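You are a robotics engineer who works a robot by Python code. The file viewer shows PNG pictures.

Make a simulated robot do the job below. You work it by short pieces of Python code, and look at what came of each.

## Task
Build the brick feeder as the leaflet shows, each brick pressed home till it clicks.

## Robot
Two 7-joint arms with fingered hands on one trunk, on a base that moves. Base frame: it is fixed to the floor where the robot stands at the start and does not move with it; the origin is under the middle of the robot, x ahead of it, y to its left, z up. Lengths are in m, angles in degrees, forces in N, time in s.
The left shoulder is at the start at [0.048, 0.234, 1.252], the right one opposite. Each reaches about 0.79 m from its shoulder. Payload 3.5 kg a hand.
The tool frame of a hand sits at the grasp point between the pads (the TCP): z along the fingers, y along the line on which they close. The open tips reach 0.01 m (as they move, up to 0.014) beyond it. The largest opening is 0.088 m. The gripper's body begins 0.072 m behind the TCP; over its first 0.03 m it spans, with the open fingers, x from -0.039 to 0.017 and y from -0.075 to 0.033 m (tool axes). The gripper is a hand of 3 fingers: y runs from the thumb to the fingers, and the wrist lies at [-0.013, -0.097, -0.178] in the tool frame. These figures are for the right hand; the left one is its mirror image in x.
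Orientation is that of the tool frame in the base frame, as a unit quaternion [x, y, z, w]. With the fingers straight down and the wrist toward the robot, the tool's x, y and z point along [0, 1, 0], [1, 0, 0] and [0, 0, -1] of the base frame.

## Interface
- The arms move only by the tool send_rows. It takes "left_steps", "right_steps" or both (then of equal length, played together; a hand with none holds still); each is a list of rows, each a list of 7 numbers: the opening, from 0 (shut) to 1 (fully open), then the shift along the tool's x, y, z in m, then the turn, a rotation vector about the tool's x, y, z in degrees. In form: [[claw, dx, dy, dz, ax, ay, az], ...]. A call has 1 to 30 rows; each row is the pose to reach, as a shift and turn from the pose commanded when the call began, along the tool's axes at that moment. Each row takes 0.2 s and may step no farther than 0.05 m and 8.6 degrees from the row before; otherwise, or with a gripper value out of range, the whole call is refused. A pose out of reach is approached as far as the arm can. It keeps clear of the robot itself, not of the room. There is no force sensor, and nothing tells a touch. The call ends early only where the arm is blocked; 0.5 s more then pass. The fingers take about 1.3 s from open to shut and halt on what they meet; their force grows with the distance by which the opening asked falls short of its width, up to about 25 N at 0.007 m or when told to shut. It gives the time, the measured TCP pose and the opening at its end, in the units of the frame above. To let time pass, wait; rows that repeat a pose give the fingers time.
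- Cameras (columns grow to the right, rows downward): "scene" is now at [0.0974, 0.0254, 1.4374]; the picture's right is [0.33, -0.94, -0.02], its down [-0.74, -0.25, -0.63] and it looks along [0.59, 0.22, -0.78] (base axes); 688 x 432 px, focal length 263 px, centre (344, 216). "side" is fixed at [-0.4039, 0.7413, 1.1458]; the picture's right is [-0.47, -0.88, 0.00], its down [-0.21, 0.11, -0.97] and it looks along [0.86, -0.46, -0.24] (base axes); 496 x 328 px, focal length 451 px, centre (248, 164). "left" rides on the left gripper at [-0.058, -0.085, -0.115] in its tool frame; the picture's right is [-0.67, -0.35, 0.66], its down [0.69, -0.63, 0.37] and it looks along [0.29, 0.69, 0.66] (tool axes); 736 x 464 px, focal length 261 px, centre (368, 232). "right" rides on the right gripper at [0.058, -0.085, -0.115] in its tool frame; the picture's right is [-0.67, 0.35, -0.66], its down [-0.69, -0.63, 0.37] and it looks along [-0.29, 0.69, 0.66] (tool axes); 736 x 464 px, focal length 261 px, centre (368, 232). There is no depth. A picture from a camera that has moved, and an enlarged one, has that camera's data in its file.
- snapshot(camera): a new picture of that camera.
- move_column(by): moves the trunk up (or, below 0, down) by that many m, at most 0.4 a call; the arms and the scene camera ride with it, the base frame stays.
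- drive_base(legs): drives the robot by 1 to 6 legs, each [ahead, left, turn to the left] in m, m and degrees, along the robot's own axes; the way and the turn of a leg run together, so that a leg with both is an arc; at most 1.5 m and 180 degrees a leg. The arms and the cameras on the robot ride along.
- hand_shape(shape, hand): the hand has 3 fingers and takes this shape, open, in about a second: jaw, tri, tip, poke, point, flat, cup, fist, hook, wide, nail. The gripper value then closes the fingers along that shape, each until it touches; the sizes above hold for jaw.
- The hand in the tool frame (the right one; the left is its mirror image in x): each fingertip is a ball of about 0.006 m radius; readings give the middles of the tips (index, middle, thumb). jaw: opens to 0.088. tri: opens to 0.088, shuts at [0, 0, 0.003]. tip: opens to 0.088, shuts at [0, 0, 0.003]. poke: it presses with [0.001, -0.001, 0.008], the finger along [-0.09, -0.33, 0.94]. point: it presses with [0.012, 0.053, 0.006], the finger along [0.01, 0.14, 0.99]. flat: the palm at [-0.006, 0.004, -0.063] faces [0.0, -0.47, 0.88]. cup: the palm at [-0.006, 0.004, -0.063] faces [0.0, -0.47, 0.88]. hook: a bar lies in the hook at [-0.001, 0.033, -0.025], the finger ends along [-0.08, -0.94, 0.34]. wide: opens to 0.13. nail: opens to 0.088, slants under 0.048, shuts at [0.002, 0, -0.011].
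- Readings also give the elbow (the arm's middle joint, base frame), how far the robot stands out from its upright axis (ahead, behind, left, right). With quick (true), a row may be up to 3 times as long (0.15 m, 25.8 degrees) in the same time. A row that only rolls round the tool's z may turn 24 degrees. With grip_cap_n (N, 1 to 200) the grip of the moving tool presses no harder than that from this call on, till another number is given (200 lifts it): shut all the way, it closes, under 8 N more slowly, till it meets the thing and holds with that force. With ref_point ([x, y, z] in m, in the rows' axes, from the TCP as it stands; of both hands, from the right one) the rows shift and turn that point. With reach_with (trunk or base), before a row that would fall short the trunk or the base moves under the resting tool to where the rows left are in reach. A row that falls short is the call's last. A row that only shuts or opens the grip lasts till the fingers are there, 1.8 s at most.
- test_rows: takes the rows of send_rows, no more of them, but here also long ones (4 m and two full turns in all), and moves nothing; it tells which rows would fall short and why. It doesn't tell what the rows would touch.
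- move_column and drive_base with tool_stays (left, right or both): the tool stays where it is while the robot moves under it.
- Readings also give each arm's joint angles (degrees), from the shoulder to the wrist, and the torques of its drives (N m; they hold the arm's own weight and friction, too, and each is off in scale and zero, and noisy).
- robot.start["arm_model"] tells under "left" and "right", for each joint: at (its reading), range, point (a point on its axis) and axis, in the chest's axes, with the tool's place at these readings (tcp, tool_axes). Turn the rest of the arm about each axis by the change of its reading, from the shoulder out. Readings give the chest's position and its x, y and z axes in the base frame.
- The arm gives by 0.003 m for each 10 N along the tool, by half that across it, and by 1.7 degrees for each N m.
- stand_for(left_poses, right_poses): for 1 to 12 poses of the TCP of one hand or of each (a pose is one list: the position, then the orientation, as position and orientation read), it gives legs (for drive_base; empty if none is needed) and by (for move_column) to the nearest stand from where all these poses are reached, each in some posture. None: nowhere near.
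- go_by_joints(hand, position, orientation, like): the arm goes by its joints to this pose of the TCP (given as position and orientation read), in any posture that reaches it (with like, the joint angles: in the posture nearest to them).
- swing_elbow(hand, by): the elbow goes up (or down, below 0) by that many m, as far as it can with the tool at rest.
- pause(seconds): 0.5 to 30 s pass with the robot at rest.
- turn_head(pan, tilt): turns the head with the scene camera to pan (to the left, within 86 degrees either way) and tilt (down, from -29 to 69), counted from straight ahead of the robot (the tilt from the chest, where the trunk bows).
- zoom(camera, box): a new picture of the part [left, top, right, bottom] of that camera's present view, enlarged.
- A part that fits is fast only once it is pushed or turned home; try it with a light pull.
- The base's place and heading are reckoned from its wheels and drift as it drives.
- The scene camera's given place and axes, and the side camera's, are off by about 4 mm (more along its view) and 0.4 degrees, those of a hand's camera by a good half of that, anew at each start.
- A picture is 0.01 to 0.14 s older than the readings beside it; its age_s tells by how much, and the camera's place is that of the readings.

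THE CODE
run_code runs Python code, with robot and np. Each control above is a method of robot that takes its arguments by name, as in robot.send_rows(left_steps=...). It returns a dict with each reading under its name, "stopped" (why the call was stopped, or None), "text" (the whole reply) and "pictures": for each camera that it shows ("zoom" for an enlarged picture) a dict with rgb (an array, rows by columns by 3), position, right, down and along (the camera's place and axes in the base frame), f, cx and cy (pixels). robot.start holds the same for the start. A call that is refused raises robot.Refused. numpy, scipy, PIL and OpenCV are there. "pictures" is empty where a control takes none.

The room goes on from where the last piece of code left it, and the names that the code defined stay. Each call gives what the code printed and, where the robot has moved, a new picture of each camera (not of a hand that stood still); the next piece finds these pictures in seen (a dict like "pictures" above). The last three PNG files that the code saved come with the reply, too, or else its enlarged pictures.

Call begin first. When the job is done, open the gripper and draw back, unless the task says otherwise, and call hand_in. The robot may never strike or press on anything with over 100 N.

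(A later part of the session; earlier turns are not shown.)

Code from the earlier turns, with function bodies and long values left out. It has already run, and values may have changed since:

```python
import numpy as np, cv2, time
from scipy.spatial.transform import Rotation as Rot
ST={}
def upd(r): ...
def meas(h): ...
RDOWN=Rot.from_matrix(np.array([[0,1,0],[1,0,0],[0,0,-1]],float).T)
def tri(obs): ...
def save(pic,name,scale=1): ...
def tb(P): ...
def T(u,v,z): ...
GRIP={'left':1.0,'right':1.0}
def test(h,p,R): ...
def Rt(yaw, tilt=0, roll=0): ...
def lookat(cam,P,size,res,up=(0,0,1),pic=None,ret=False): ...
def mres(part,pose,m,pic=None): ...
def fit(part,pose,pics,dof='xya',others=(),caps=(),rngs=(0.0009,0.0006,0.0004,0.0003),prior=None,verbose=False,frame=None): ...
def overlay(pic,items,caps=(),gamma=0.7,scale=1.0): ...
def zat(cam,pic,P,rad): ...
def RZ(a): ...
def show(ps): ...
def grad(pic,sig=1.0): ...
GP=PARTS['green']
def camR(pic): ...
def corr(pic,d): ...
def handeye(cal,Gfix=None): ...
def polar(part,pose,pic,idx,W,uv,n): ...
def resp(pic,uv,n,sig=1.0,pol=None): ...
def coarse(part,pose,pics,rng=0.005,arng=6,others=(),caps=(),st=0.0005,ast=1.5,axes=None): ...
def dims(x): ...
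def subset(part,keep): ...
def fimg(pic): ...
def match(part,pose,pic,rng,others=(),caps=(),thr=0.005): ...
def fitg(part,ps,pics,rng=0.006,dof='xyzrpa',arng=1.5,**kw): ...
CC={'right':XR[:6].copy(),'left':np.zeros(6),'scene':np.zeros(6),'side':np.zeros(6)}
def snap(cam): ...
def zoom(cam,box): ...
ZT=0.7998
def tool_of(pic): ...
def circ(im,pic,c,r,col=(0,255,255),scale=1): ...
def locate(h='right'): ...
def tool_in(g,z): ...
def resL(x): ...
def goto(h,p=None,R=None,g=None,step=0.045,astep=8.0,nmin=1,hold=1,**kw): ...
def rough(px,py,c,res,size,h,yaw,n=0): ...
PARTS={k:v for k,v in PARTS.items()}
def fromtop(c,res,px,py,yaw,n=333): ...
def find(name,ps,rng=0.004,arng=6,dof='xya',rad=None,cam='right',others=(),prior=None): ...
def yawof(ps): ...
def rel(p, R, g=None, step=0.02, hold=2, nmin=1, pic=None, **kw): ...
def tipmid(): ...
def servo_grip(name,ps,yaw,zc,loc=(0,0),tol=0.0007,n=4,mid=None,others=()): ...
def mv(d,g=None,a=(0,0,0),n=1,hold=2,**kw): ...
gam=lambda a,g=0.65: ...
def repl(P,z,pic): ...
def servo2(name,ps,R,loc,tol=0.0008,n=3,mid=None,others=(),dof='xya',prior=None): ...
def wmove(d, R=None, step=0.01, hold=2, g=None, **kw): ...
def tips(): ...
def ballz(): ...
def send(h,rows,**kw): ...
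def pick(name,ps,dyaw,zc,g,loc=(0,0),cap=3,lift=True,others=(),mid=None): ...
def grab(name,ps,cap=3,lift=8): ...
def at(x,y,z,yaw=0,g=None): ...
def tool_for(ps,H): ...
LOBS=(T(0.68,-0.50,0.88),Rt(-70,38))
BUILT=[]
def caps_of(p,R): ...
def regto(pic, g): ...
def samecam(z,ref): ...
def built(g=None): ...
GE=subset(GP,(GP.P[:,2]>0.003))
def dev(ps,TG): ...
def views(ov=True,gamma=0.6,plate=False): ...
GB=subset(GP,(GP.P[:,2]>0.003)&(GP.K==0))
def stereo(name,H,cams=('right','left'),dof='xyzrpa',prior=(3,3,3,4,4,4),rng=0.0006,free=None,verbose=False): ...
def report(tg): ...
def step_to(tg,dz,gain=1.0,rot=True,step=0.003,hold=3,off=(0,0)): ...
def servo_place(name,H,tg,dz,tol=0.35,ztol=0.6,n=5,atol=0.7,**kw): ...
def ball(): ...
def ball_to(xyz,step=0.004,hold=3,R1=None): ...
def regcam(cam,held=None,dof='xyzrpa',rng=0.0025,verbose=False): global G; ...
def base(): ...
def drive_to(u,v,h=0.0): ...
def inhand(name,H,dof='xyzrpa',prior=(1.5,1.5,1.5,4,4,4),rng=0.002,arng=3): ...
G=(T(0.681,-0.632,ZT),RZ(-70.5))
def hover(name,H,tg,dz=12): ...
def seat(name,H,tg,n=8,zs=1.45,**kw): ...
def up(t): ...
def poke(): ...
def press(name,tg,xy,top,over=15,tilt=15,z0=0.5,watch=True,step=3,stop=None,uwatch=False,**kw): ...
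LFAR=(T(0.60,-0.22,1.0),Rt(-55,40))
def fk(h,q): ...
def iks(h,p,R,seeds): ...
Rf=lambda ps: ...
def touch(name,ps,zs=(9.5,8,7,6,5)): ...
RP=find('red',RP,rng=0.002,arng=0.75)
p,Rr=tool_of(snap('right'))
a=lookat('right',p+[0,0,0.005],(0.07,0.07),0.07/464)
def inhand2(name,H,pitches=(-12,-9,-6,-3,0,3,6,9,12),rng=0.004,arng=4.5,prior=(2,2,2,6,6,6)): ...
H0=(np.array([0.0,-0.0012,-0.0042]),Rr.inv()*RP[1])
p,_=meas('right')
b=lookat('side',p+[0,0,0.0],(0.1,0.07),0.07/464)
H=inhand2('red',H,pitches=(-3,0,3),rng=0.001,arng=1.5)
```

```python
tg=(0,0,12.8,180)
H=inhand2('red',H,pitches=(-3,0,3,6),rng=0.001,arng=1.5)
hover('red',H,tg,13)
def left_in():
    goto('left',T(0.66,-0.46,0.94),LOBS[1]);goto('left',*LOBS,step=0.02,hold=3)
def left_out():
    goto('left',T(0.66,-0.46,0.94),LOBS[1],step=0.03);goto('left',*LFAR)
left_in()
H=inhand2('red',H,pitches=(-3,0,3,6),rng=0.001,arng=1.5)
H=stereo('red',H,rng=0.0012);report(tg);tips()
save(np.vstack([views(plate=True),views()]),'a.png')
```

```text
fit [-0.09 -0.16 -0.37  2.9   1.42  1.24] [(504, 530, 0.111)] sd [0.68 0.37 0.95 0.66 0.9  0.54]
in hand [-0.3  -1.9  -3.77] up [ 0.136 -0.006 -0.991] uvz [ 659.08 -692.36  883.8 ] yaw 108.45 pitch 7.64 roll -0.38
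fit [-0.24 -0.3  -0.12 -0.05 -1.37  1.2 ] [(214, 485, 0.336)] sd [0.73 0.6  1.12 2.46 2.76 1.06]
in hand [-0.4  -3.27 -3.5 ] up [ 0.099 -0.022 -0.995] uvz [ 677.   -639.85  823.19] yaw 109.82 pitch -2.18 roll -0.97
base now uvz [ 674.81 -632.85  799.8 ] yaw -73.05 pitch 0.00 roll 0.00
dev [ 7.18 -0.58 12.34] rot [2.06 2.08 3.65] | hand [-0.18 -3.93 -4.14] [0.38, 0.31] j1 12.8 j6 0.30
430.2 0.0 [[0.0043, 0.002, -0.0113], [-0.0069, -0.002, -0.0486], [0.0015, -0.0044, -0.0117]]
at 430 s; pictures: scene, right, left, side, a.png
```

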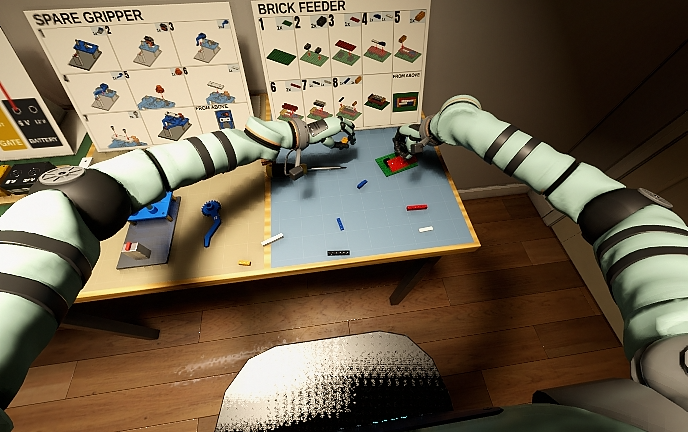

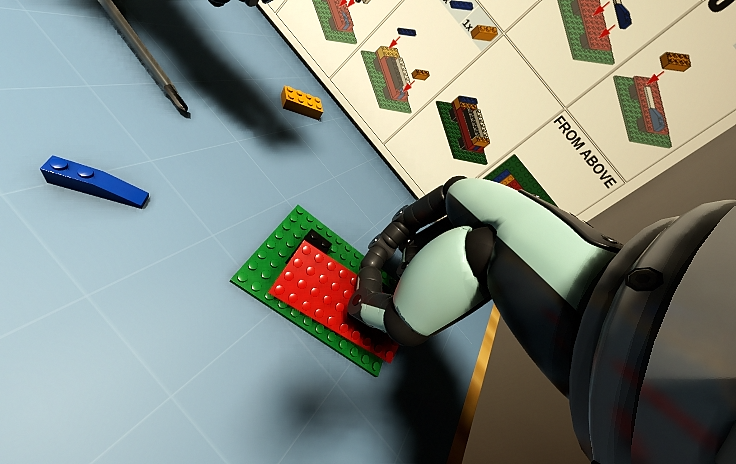

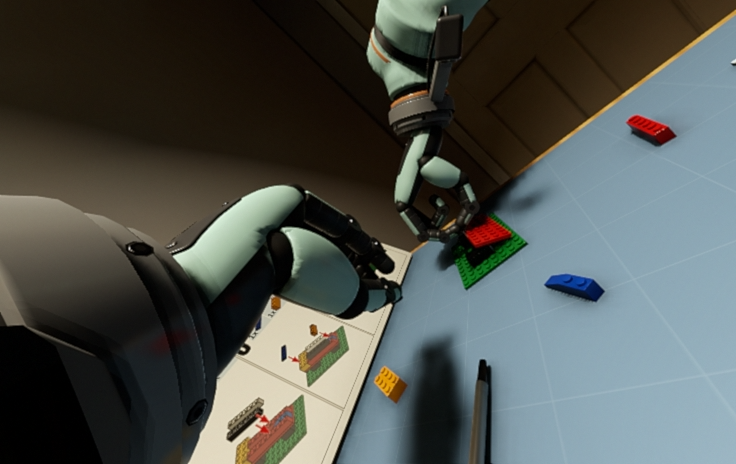

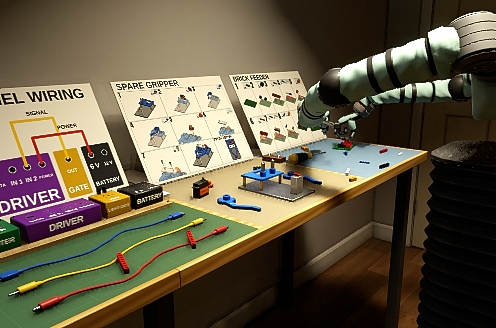

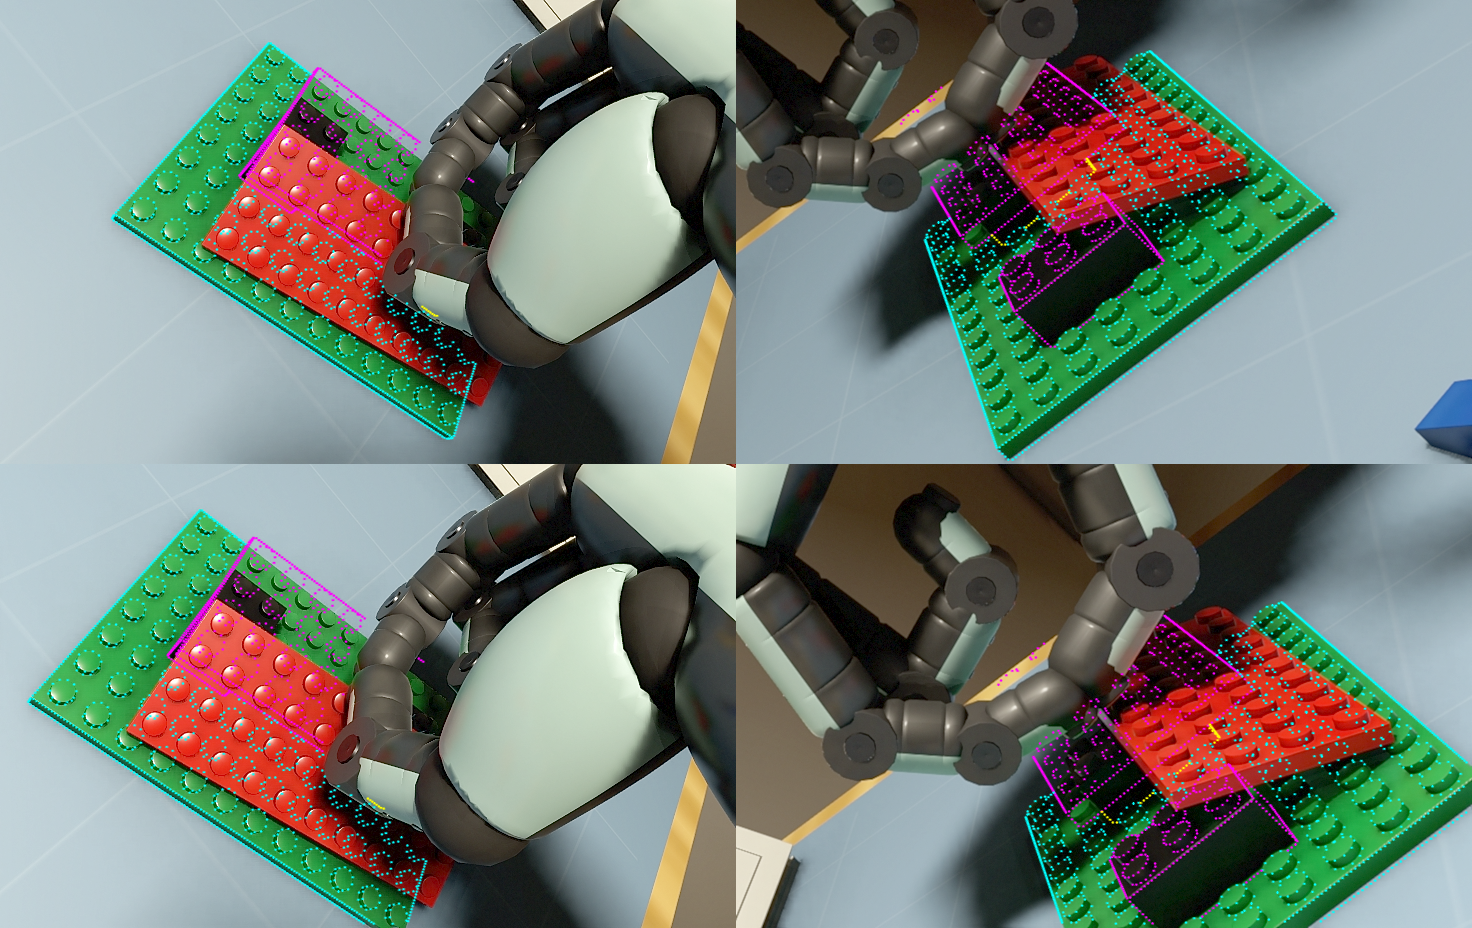

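```python
wmove([0,0,40],step=0.01)
upd(robot.hand_shape(shape='jaw',hand='right'));GRIP['right']=1;mv([0,0,0],hold=0,grip_cap_n=200)
goto('right',T(0.675,-0.70,0.87),Rt(10),hold=3)
zr,pr,g=regcam('right');zl,pl,g=regcam('left')
zr=samecam(zat('right',pr,at(0,-8,10)[0],0.06),zr)
save(np.hstack([overlay(zr,[],scale=1),overlay(zl,[],scale=1)]),'a.png')
```

```text
at 435 s; pictures: scene, right, side, a.png
```

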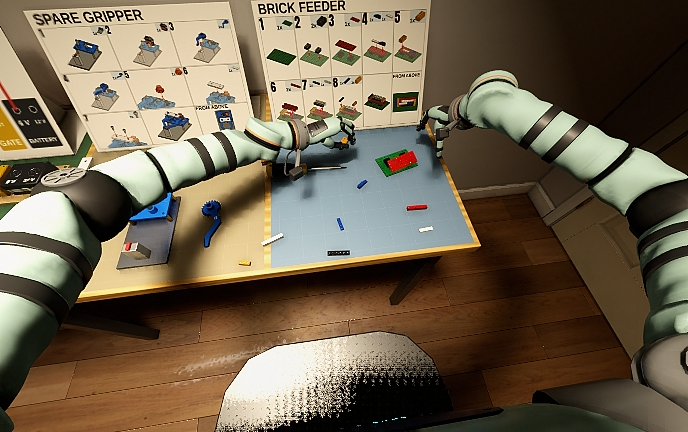

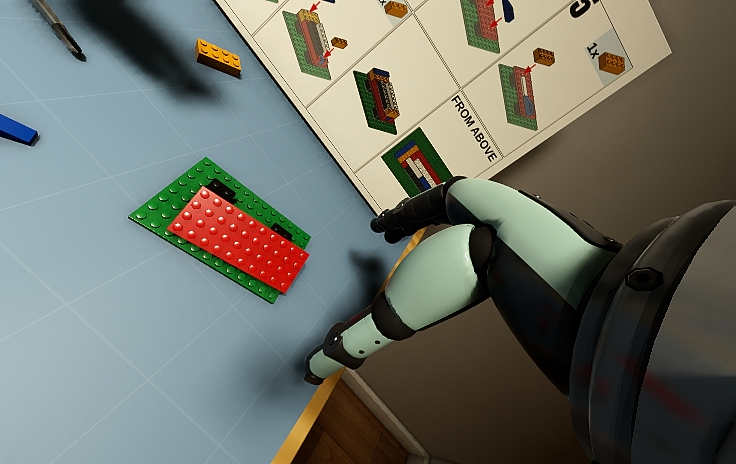

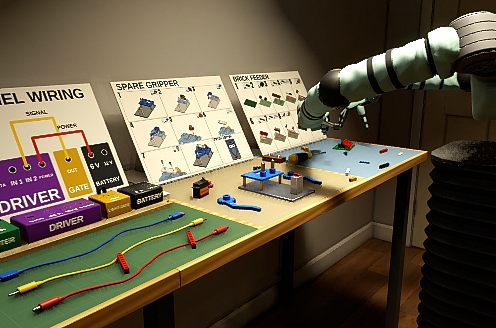

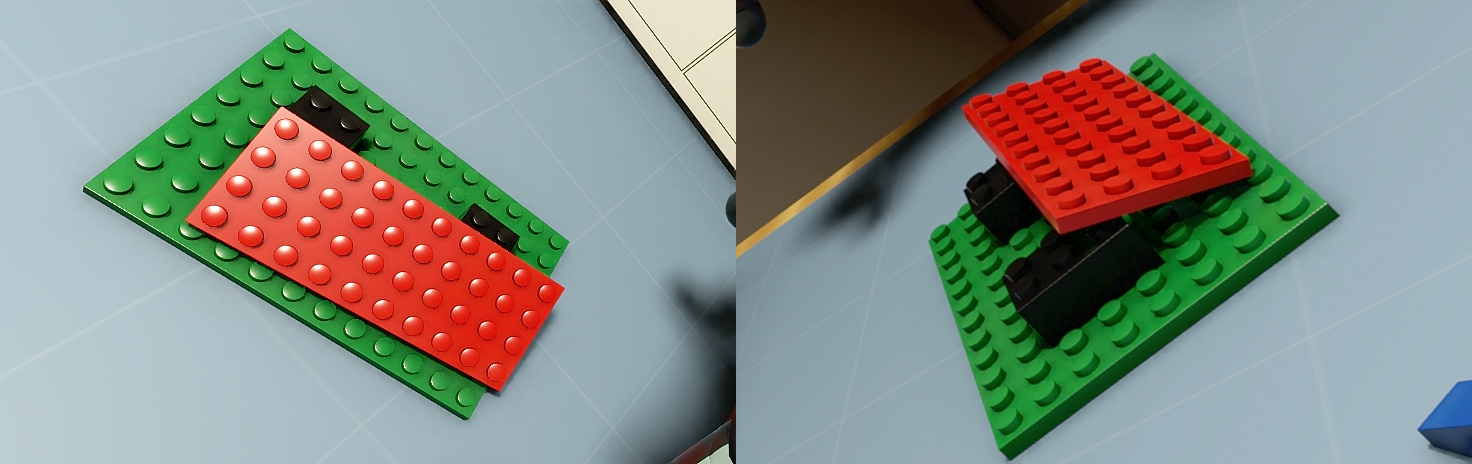

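```python
inG=lambda P:G[1].inv().apply(np.array(P)-G[0])*1000
cs=[tri([(zr,185,221),(zl,516,164)]),tri([(zr,281,107),(zl,322,218)]),tri([(zr,564,288),(zl,227,107)])]
for c in cs: print(inG(c[0]),c[1])
nl,fl,fr_=[c[0] for c in cs];ex=fr_-fl;ex/=np.linalg.norm(ex);ey=fl-nl;ey-=ex*(ey@ex);ey/=np.linalg.norm(ey);ez=np.cross(ex,ey)
RP=((nl+fr_)/2-ez*0.0032,Rot.from_matrix(np.array([ex,ey,ez]).T))
oth=[(GP,G)]+built()
RP=fit(PARTS['red'],RP,[zr,zl],'xyzrpa',others=oth,rngs=(0.0012,0.0009,0.0006,0.0004,0.0003),verbose=True)
print(inG(RP[0]),(G[1].inv()*RP[1]).as_euler('ZYX',degrees=True))
for c in[(-.04,-.016),(.04,-.016),(-.04,.016),(.04,.016),(0,-.016),(0,.016)]: print(c,inG(RP[0]+RP[1].apply([c[0],c[1],0])))
save(np.hstack([overlay(z,[(PARTS['red'],RP)]+oth) for z in(zr,zl)]),'a.png')
```

```text
[-29.7557 -28.4905   6.9788] [array([-0.2,  0.2]), array([-0.3,  0.1])]
[-31.5564  -0.501   21.5287] [array([-0.2,  0.1]), array([-0.3,  0. ])]
[47.6183  4.5978 22.1809] [array([ 0., -0.]), array([ 0.1, -0. ])]
fit [-0.   -0.23  0.45 -1.41  1.65 -0.09] [(818, 854, 0.108), (937, 982, 0.101)] sd [0.05 0.04 0.06 0.14 0.17 0.06]
[  9.0394 -10.6225  12.186 ] [ 3.6127 -0.3912 25.2546]
(-0.04, -0.016) [-29.9218 -27.582    5.0868]
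(0.04, -0.016) [ 49.9173 -22.5411   5.633 ]
(-0.04, 0.016) [-31.8385   1.2961  18.739 ]
(0.04, 0.016) [48.0006  6.3369 19.2852]
(0, -0.016) [  9.9977 -25.0616   5.3599]
(0, 0.016) [ 8.0811  3.8165 19.0121]
at 435 s; pictures: a.png
```

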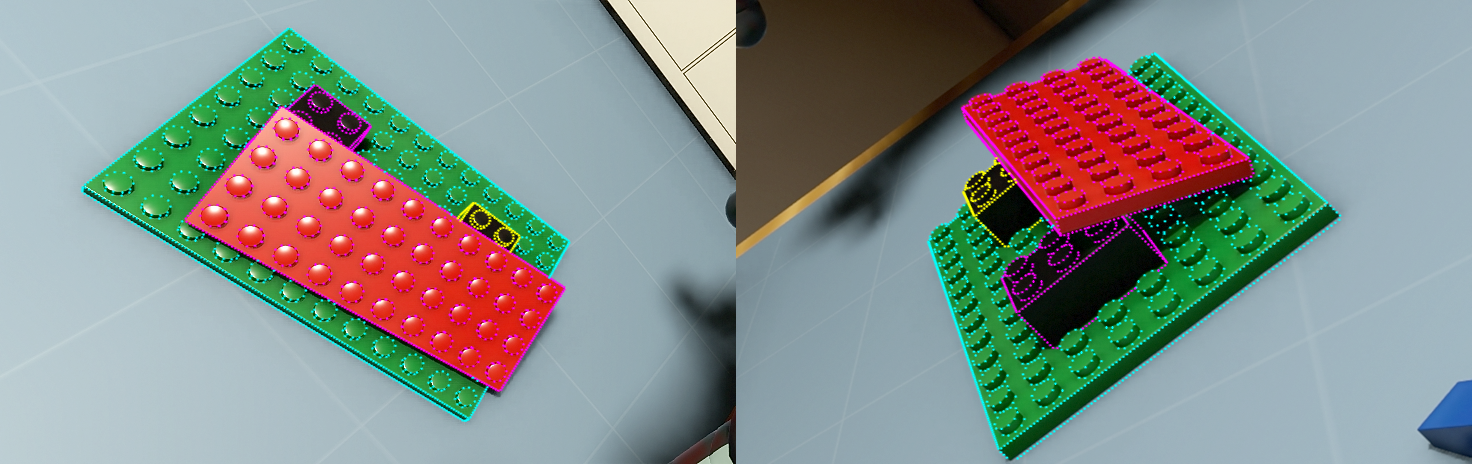

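```python
def Rgrip(ps,sgn):
    M=ps[1].as_matrix();y=sgn*M[:,0];z=-M[:,2];return Rot.from_matrix(np.array([np.cross(y,z),y,z]).T)
goto('right',T(0.66,-0.66,0.90),Rt(40),hold=1)
R=Rgrip(RP,-1);print(show((RP[0],R*RDOWN.inv())))
print(test('right',RP[0]+[0,0,0.06],R)[:400])
q0=ST['right_joint angles'];print(q0)
Q=iks('right',RP[0],R,[[55,50,-55,60,75,-55,-60],[55,40,-35,60,100,-55,-60]])
Q=iks('right',at(0,0,16)[0],Rt(yawof(G)+180),[[55,50,-55,60,75,-55,-60],[55,40,-35,60,100,-55,-60]])
```

```text
uvz [ 667.28 -644.59  811.99] yaw 110.56 pitch 0.39 roll -25.25
every row is in reach
right fingertips at the last pose, as now bent (base frame): [[0.827, -0.316, 0.866], [0.835, -0.305, 0.872], [0.896, -0.385, 0.871]]
[53.5, 60.3, -41.0, 89.6, 95.6, -67.3, 11.2]
[ 58.  51. -55.  61. 137. -72. -96.] err 0.0 elbow [ 0.37   -0.8227  1.0495]
[ 51.  44. -35.  61. 124. -84. -88.] err 0.0 elbow [ 0.3598 -0.8079  1.0123]
[  76.   26.  -55.   11.  142. -108.  -80.] err 2.0 elbow [ 0.4394 -0.6838  1.0761]
[  75.   25.  -35.   11.  124. -110.  -78.] err 2.0 elbow [ 0.4394 -0.6836  1.0762]
at 436 s; pictures: scene, right, side
```

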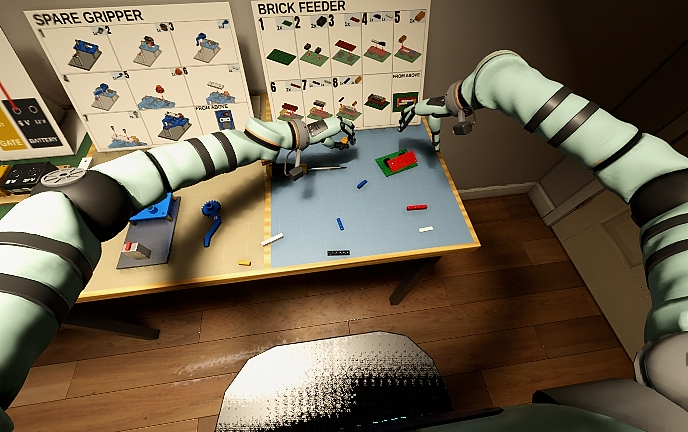

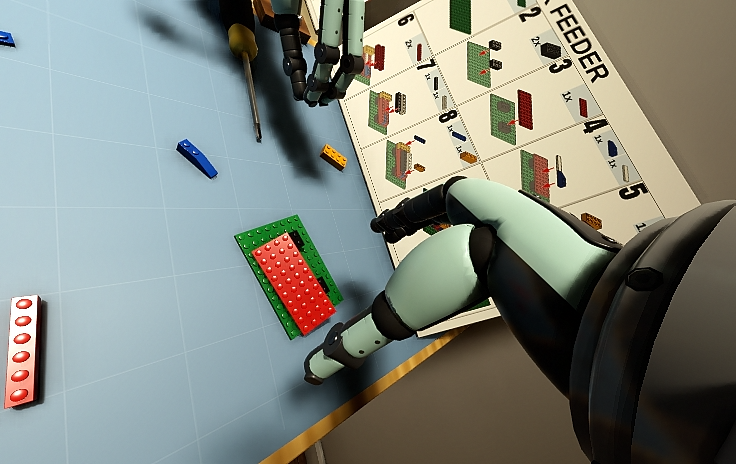

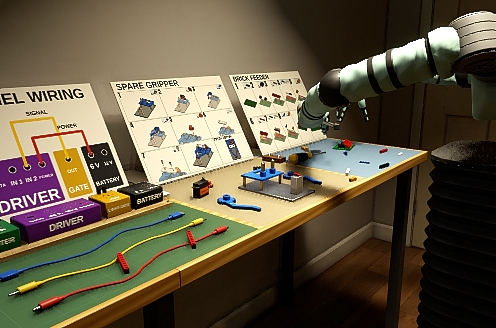

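```python
RPG=(G[1].inv().apply(RP[0]-G[0]),G[1].inv()*RP[1])
r=upd(robot.drive_base(legs=[[0.05,0,0]],tool_stays='both'));print(r['stopped'],base(),tb(meas('left')[0]),tb(meas('right')[0]))
goto('right',T(0.66,-0.68,0.89),Rt(60),hold=2)
RPw=lambda:(G[0]+G[1].apply(RPG[0]),G[1]*RPG[1])
regcam('right',lambda p,R:(PARTS['red'],RPw()))
RP=RPw();R=Rgrip(RP,-1);n_=RP[1].apply([0,0,1])
goto('right',RP[0]+n_*0.06,R,hold=1);goto('right',RP[0]+n_*0.025,R,step=0.015,hold=3);print(ST['right_joint angles'])
def freeof(ps): return lambda p,R:(PARTS['red'],ps)
def stereo(name,H,cams=('right','left'),dof='xyzrpa',prior=(3,3,3,4,4,4),rng=0.0006,free=None,verbose=False):
    q=PARTS[name]
    if free is None: held=lambda p,R:(q,(p+R.apply(H[0]),R*H[1]))
    elif len(free)==2: held=lambda p,R:(q,(G[0]+G[1].apply(free[0]),G[1]*free[1]))
    else: held=lambda p,R:(q,at(*free))
    Z=[regcam(c,held,verbose=verbose) for c in cams]
    p,R=tool_of(Z[0][0]);ps=held(p,R)[1];caps=caps_of(p,R)
    zs=[samecam(zat(c,z[1],ps[0]+ps[1].apply([0,0,q.h/2]),np.hypot(q.a,q.b)+0.006),z[0]) for c,z in zip(cams,Z)]
    oth=[(GP,G)]+built()
    if rng:
        d=ps[0]-zs[0]['position'];d/=np.linalg.norm(d);a=np.cross(d,[0,0,1]);a/=np.linalg.norm(a)
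        ps=coarse(q,ps,zs[:1],rng=rng,arng=1.5,caps=caps,others=oth,st=0.0003,axes=[a,np.cross(d,a)])
        if len(zs)>1:
            ps=coarse(q,ps,zs[1:],rng=max(0.0018,rng*2),arng=0,caps=caps,others=oth,st=0.0003,axes=[d,d*0])
    ps=fit(q,ps,zs,dof,others=oth,caps=caps,rngs=(0.0009,0.0006,0.0005,0.0004,0.0003),prior=prior,verbose=verbose,frame=G[1])
    stereo.q=[round(float(np.median(abs(mres(q,ps,m)))/m['k']),2) for m in fit.ms]
    stereo.Z=Z;stereo.zs=zs;stereo.ps=ps;stereo.tool=(p,R);stereo.caps=caps;stereo.items=[(q,ps)]+oth
    stereo.rel=(G[1].inv().apply(ps[0]-G[0]),G[1].inv()*ps[1])
    return (R.inv().apply(ps[0]-p),R.inv()*ps[1])
H=stereo('red',None,free=RPG);report(tg)
def tips_in(ps):
    p,R=stereo.tool;return np.round(ps[1].inv().apply(p+R.apply(ST['right_fingertips'])-ps[0])*1000,1)
print(tips_in(stereo.ps))
save(views(plate=True),'a.png')
```

```text
None (np.float64(0.12504426760630483), np.float64(-0.40755340894023057), 0.25) [ 0.6789 -0.4985  0.8829] [ 0.6574 -0.6595  0.9004]
base now uvz [ 676.59 -631.82  799.8 ] yaw -73.01 pitch 0.00 roll 0.00
[40.0, 52.7, -29.7, 85.1, 120.6, -81.8, -76.6]
!! poor plate fit right 0.875
base now uvz [ 694.36 -621.48  799.8 ] yaw -69.20 pitch 0.00 roll 0.00
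!! poor plate fit left 0.446
!! plate seen far off by left uvz [ 691.36 -624.49  802.55] yaw -70.75 pitch 0.00 roll 0.01
dev [ 7.24 -9.57 -1.04] rot [   0.03   35.93 -173.77] | hand [-21.07   5.02  37.55] [0.35, 0.32] j1 11.4 j6 0.24
[[-44.1 -24.8  33.3]
 [-47.  -11.6  33.5]
 [ 53.  -25.1  37.4]]
at 442 s; pictures: scene, right, side, a.png
```

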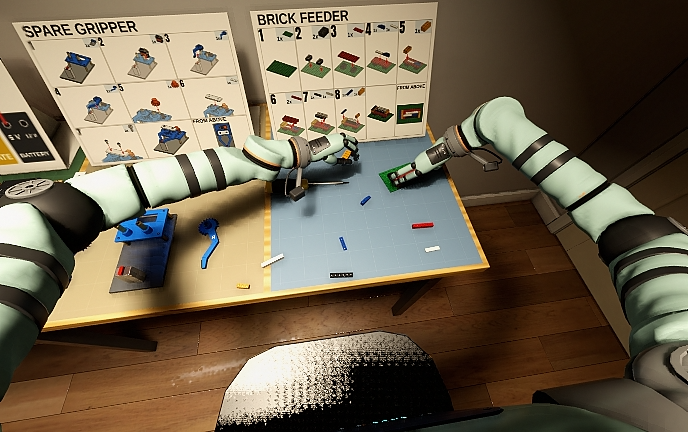

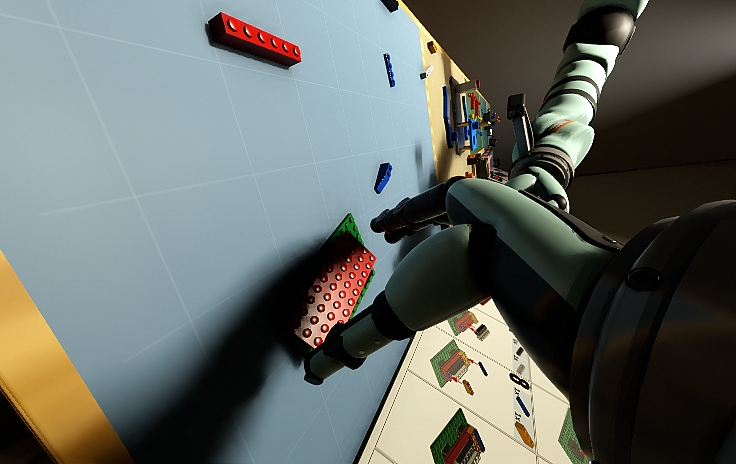

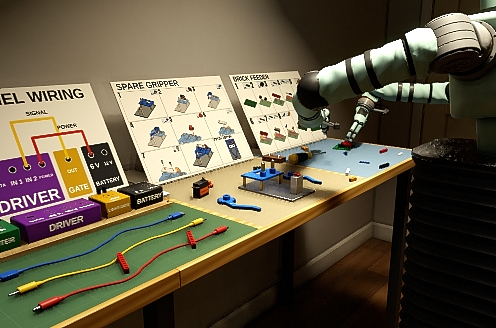

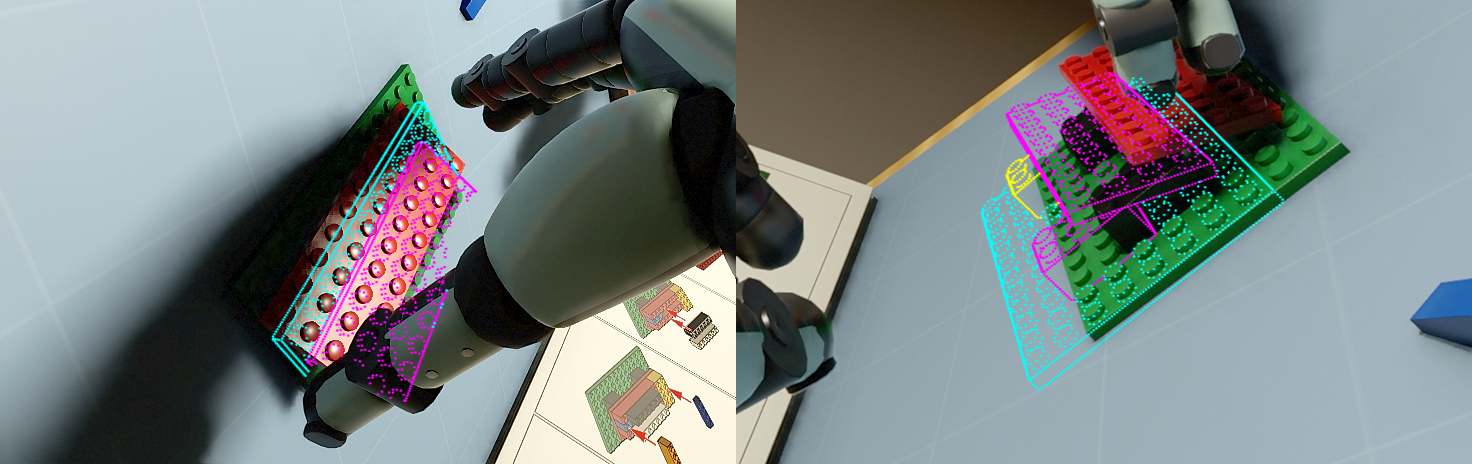

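```python
G=(T(.67659,-.63182,ZT),RZ(-73.01))
def regcam(cam,held=None,dof='xyzrpa',rng=0.0025,verbose=False,master=None):
    global G
    pic=snap(cam);master=(cam=='right') if master is None else master;res=[]
    for att in range(2):
        z=zat(cam,pic,G[0],0.058+0.012*att)
        p,R=tool_of(z if cam=='right' else snap('right'));caps=caps_of(p,R);oth=built()+([held(p,R)] if held else [])
        d=G[0]-z['position'];d/=np.linalg.norm(d);a=np.cross(d,[0,0,1]);a/=np.linalg.norm(a)
        if master: g=coarse(GB,G,[z],rng=[0.005,0.016][att],arng=[3,8][att],ast=1,st=[0.0007,0.001][att],others=oth,caps=caps)
        else: g=coarse(GB,G,[z],rng=rng*(1+att),arng=0.75,ast=0.75,st=0.0004,others=oth,caps=caps,axes=[a,np.cross(d,a)])
        oth=built(g)+oth[len(BUILT):]
        g=fit(GB,g,[z],'xyza',others=oth,caps=caps,rngs=(0.0012,0.0009,0.0006),prior=(3,3,3,2) if cam!='scene' else (2,2,2,2))
        g=fit(GE,g,[z],dof,others=oth,caps=caps,rngs=(0.0007,0.0005,0.0004,0.0003),prior=(10,10,10,.25,.25,3) if cam!='scene' else (2,2,2,.1,.1,3),verbose=verbose)
        m=fit.ms[0];k=GE.K[m['idx']]==0;q=np.percentile(abs(mres(GE,g,m))[k]/m['k'],75);res.append((q,g,z))
        if q<{'right':0.13,'left':0.2,'scene':0.25}[cam]: break
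    q,g,z=min(res,key=lambda t:t[0]);regcam.q=q
    if q>0.3: raise RuntimeError('poor plate fit %s %.2f %s'%(cam,q,show(g)))
    if q>0.2: print('! plate fit',cam,round(q,2))
    if master:
        if np.linalg.norm((g[0]-G[0])[:2])>0.0018 or abs(yawof(g)-yawof(G))>0.5:
            G=(np.r_[g[0][:2],ZT],RZ(yawof(g)));print('base now',show(G))
    elif np.linalg.norm(g[0]-G[0])>0.005: print('!! plate seen far off by',cam,show(g))
    zr=regto(z,g);regcam.g=g
    return zr,samecam(pic,zr),g
heldR=lambda p,R:(PARTS['red'],RPw())
zl,pl,g=regcam('left',heldR,verbose=True);print(show(g))
zs_,ps_,g=regcam('scene',heldR,rng=0.006,verbose=True);print(show(g))
CC['scene'][:3]+=camR(zs_).inv().apply(G[0]-g[0])*1000;print(CC['scene'])
RP=find('red',RPw(),rng=0.003,arng=1.5,dof='xyzrpa',prior=(3,3,3,1,1,1));i1=find.im
def tips_of(ps,pic):
    p,R=tool_of(pic);return np.round(ps[1].inv().apply(p+R.apply(ST['right_fingertips'])-ps[0])*1000,1)
print(tips_of(RP,find.z))
it=[(PARTS['red'],RPw()),(GP,G)]+built()
save(np.vstack([np.hstack([i1,overlay(zl,it)]),np.hstack([cv2.resize(overlay(zs_,it),(736,464)),overlay(zl,[])])]),'a.png')
```

```text
fit [ 0.   -0.04  0.06 -0.08 -0.04 -0.04] [(837, 888, 0.099)] sd [0.22 0.2  0.16 0.11 0.09 0.08]
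uvz [ 675.93 -632.83  800.98] yaw -73.01 pitch -0.09 roll -0.02
fit [-0.49 -0.02  0.57  0.01 -0.02 -0.  ] [(719, 975, 0.259)] sd [0.82 0.1  0.98 0.07 0.07 0.16]
uvz [ 673.88 -635.32  800.86] yaw -73.29 pitch -0.00 roll 0.02
[-3.8395 -1.4312  1.9825  0.      0.      0.    ]
fit [ 0.19 -2.69  2.12  0.23 -0.1   0.26] [(749, 1019, 0.262)] sd [0.16 0.66 0.53 0.51 0.46 0.42]
red uvz [ 667.86 -644.68  814.11] yaw -69.14 pitch -0.29 roll 25.49
[[-47.6  -5.3  22.2]
 [-51.1   7.7  22. ]
 [ 49.5  -1.5  24.9]]
at 442 s; pictures: a.png
```

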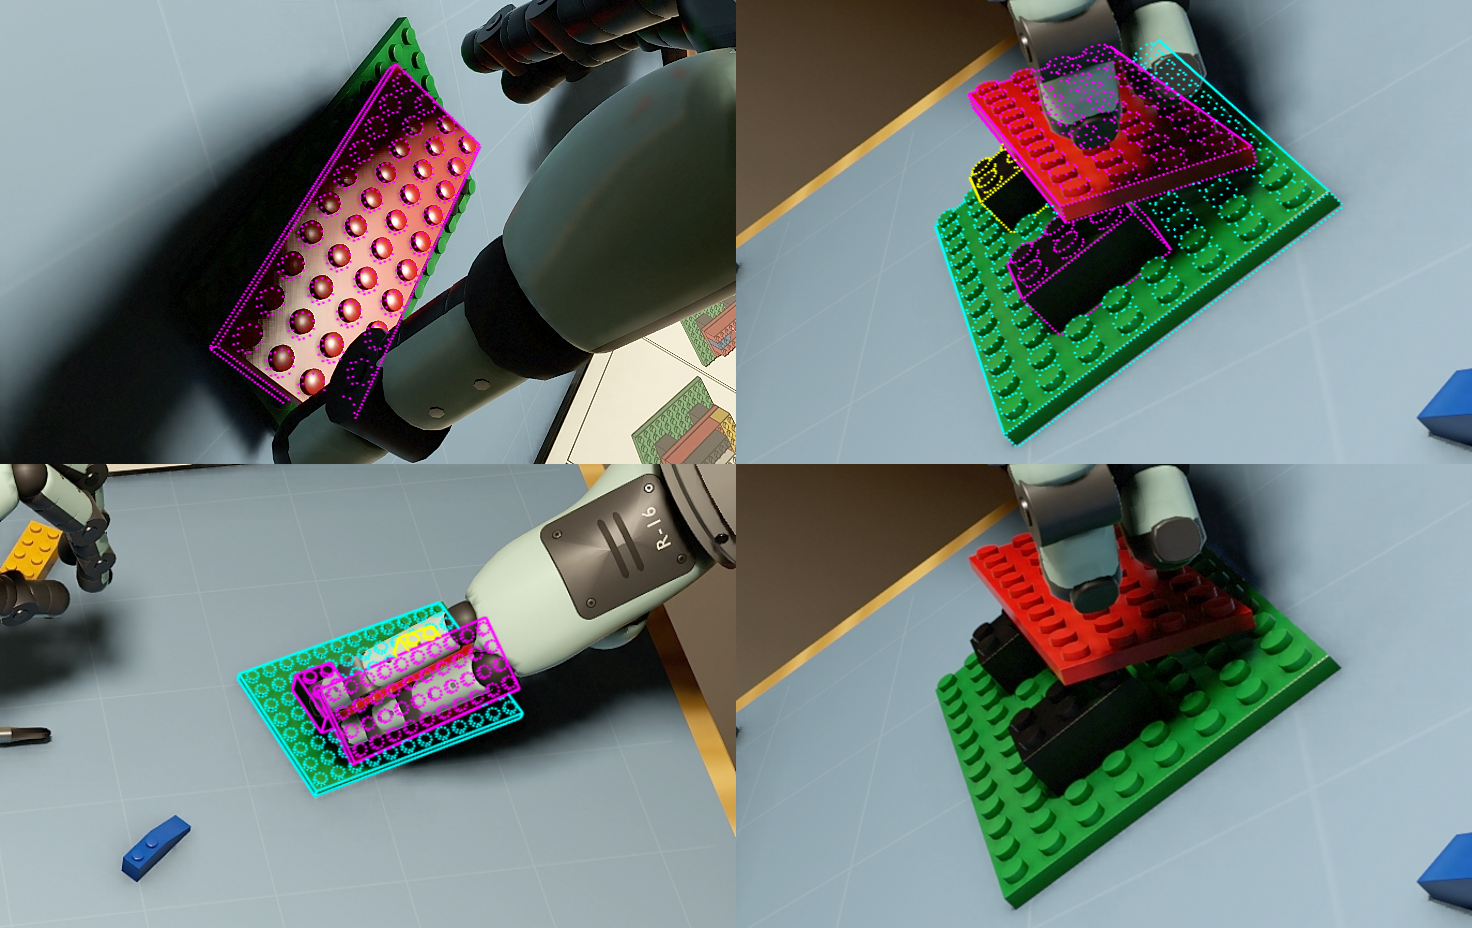

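```python
def tipview(rad=0.04):
    zl,pl,g=regcam('left',heldR);p,R=tool_of(snap('right'));RP=RPw()
    t=p+R.apply(ST['right_fingertips']);print('tips in plate',np.round(RP[1].inv().apply(t-RP[0])*1000,1).tolist())
    z=samecam(zat('left',pl,t[0],0.02),zl);im=overlay(z,[(PARTS['red'],RP)],caps_of(p,R))
    for c in t: circ(im,z,c,0.006)
    zr=zat('right',snap('right'),RP[0],0.055);im2=overlay(zr,[(PARTS['red'],RP)],caps_of(p,R),gamma=0.5)
    return np.hstack([im2,im])
RP=RPw();R=Rgrip(RP,-1)
rel(RP[0]+RP[1].apply([0,0.0015,0.011])-R.apply(tipmid()),R,step=0.004,hold=3)
save(tipview(),'a.png')
```

```text
tips in plate [[-47.9, -5.1, 7.2], [-51.5, 7.9, 7.1], [49.2, -0.2, 9.3]]
at 444 s; pictures: scene, right, side, a.png
```

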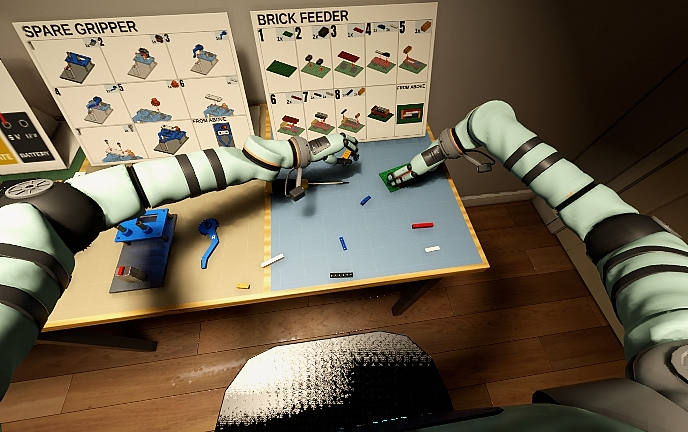

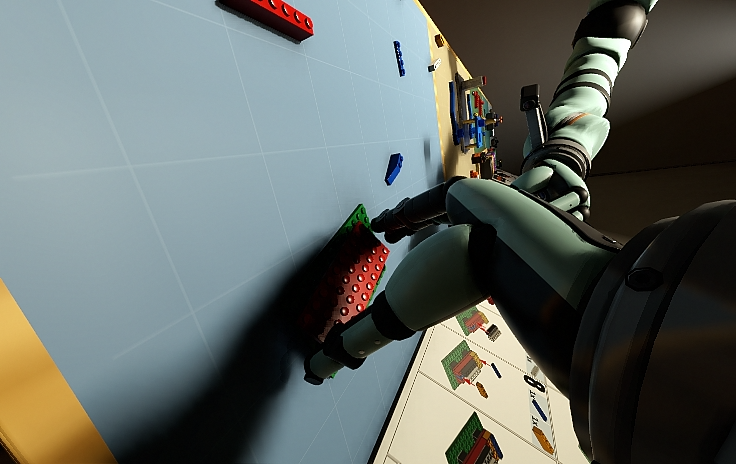

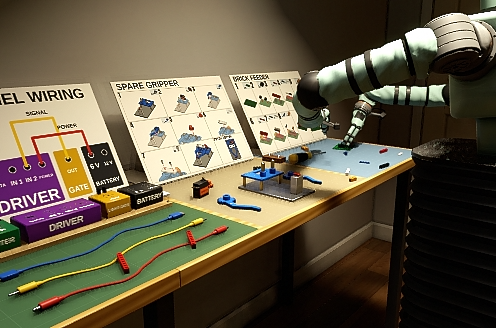

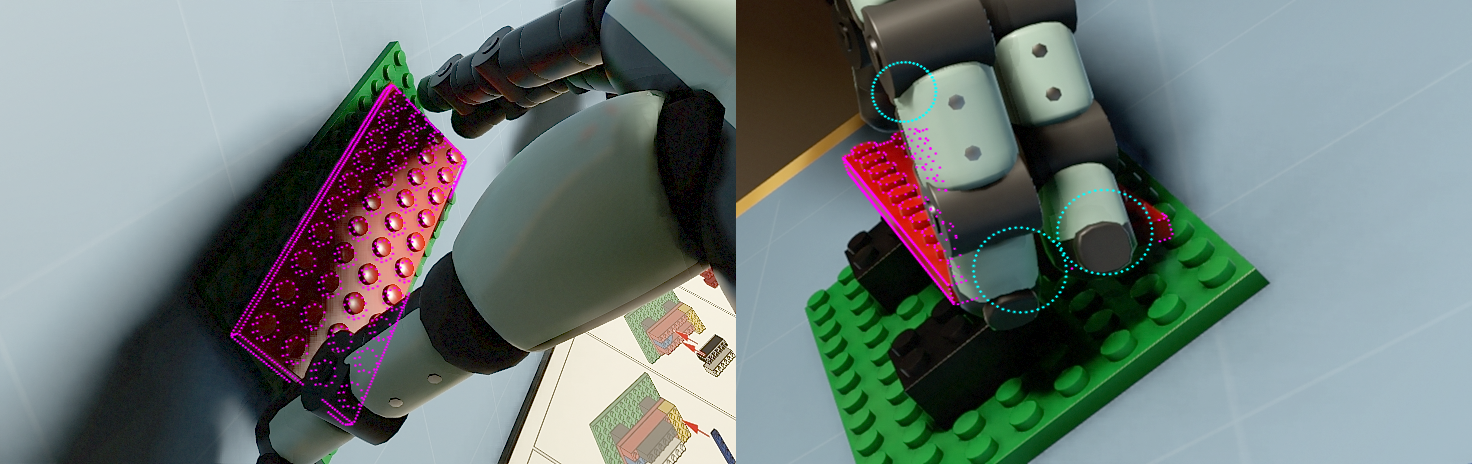

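```python
print(ST['right_fingertips'])
RP=RPw();R=Rgrip(RP,-1)*Rot.from_euler('x',-0.7,degrees=True)
print(np.round(RP[1].inv().apply(R.apply(ST['right_fingertips']))*1000,1))
rel(RP[0]+RP[1].apply([0,0.0008,0.0033])-R.apply(tipmid()),R,step=0.0015,hold=3)
save(tipview(),'a.png');print(ST['right_joint torques'],ST['right_fingertips'])
```

```text
[[0.0047, 0.0471, 0.0025], [-0.0083, 0.0507, 0.0026], [0.0001, -0.05, 0.0006]]
[[-47.1  -4.7  -1.9]
 [-50.7   8.3  -2. ]
 [ 50.   -0.1  -1.2]]
tips in plate [[-48.0, -4.1, 1.8], [-51.6, 8.9, 1.8], [49.2, 0.6, 2.0]]
[12.04, 6.45, 5.03, 2.16, 0.24, 0.23, 0.09] [[0.0047, 0.0471, 0.0025], [-0.0083, 0.0507, 0.0026], [0.0001, -0.05, 0.0006]]
at 445 s; pictures: scene, right, side, a.png
```

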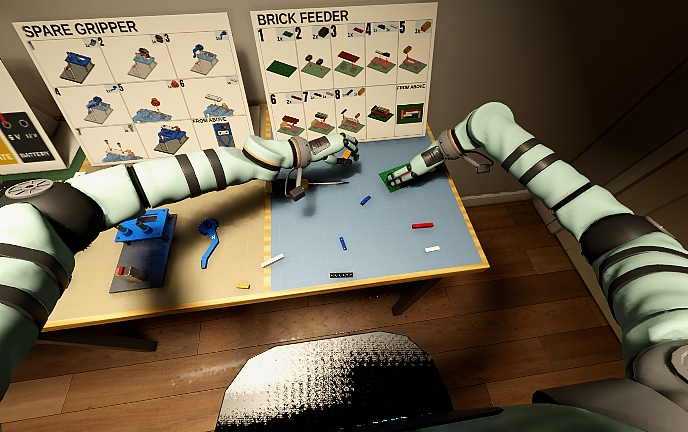

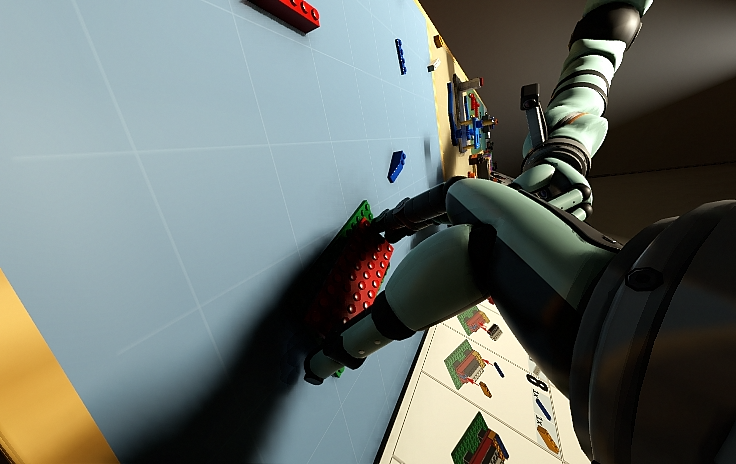

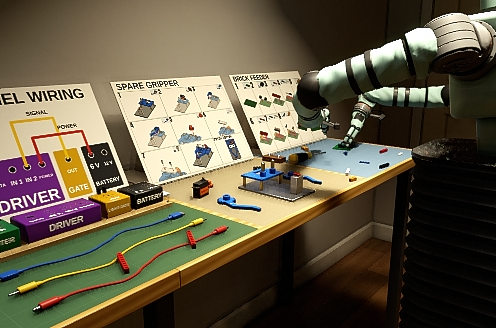

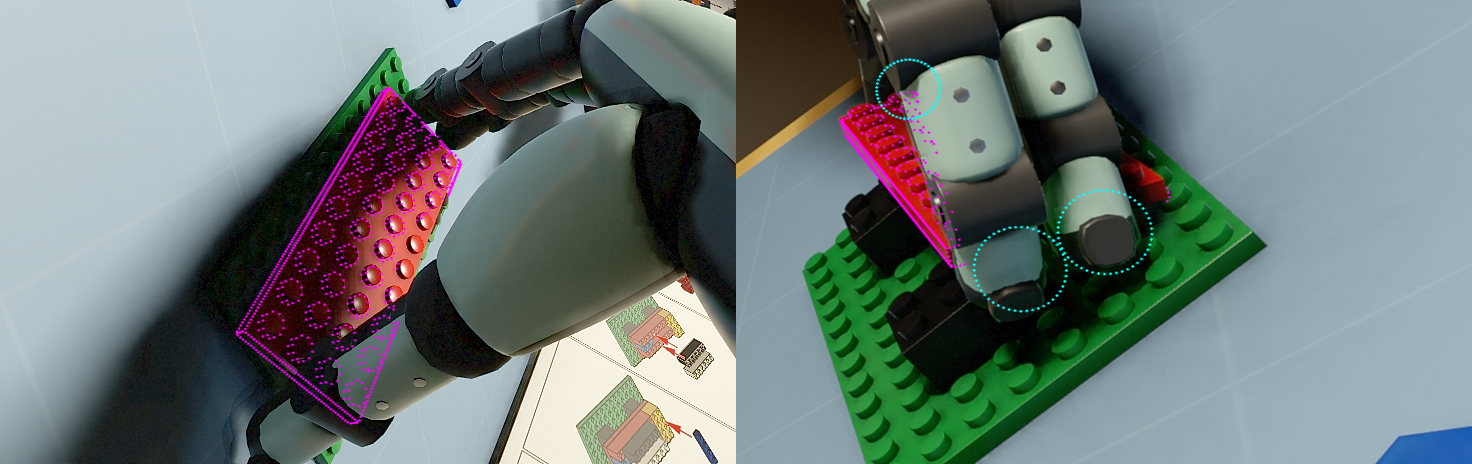

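```python
p,Rr=tool_of(snap('right'));RP=RPw();H=(Rr.inv().apply(RP[0]-p),Rr.inv()*RP[1])
mv([0,0,0],g=0.0,hold=1,grip_cap_n=3);tips()
H=inhand2('red',H,pitches=(-3,0,3),rng=0.003,arng=3,prior=(1,1,1,3,3,3));i1=find.im
wmove([0,0,6],step=0.002);tips()
H=inhand2('red',H,pitches=(-6,-3,0,3,6),rng=0.002,arng=3,prior=(1,1,1,3,3,3))
b=lookat('left',inhand.ps[0],(0.1,0.063),0.1/736)
save(np.vstack([np.hstack([i1,find.im]),np.hstack([gam(b)[:,:735],np.zeros((b.shape[0],737,3),np.uint8)])]),'a.png')
```

```text
446.2 0.0771 [[0.005, 0.0448, 0.003], [-0.0094, 0.0427, 0.0027], [-0.0004, -0.0473, 0.0022]]
fit [ 0.14 -0.59 -0.61  1.42 -0.95  0.99] [(468, 930, 0.366)] sd [0.15 0.53 0.37 0.76 0.84 0.36]
in hand [ 1.84 -2.01  3.77] up [-0.026  0.014 -1.   ] uvz [ 668.61 -644.94  811.2 ] yaw -69.87 pitch 0.03 roll 23.91
447.6 0.0763 [[0.0056, 0.0436, 0.004], [-0.0094, 0.0427, 0.0027], [-0.0004, -0.0473, 0.0022]]
fit [ 0.34  0.04  0.16 -0.16  0.3  -0.4 ] [(558, 893, 0.325)] sd [0.13 0.52 0.37 0.78 0.91 0.33]
in hand [ 0.6  -2.42  4.05] up [ 0.073  0.016 -0.997] uvz [ 669.01 -646.23  818.15] yaw -70.33 pitch 0.15 roll 29.56
at 448 s; pictures: scene, right, side, a.png
```

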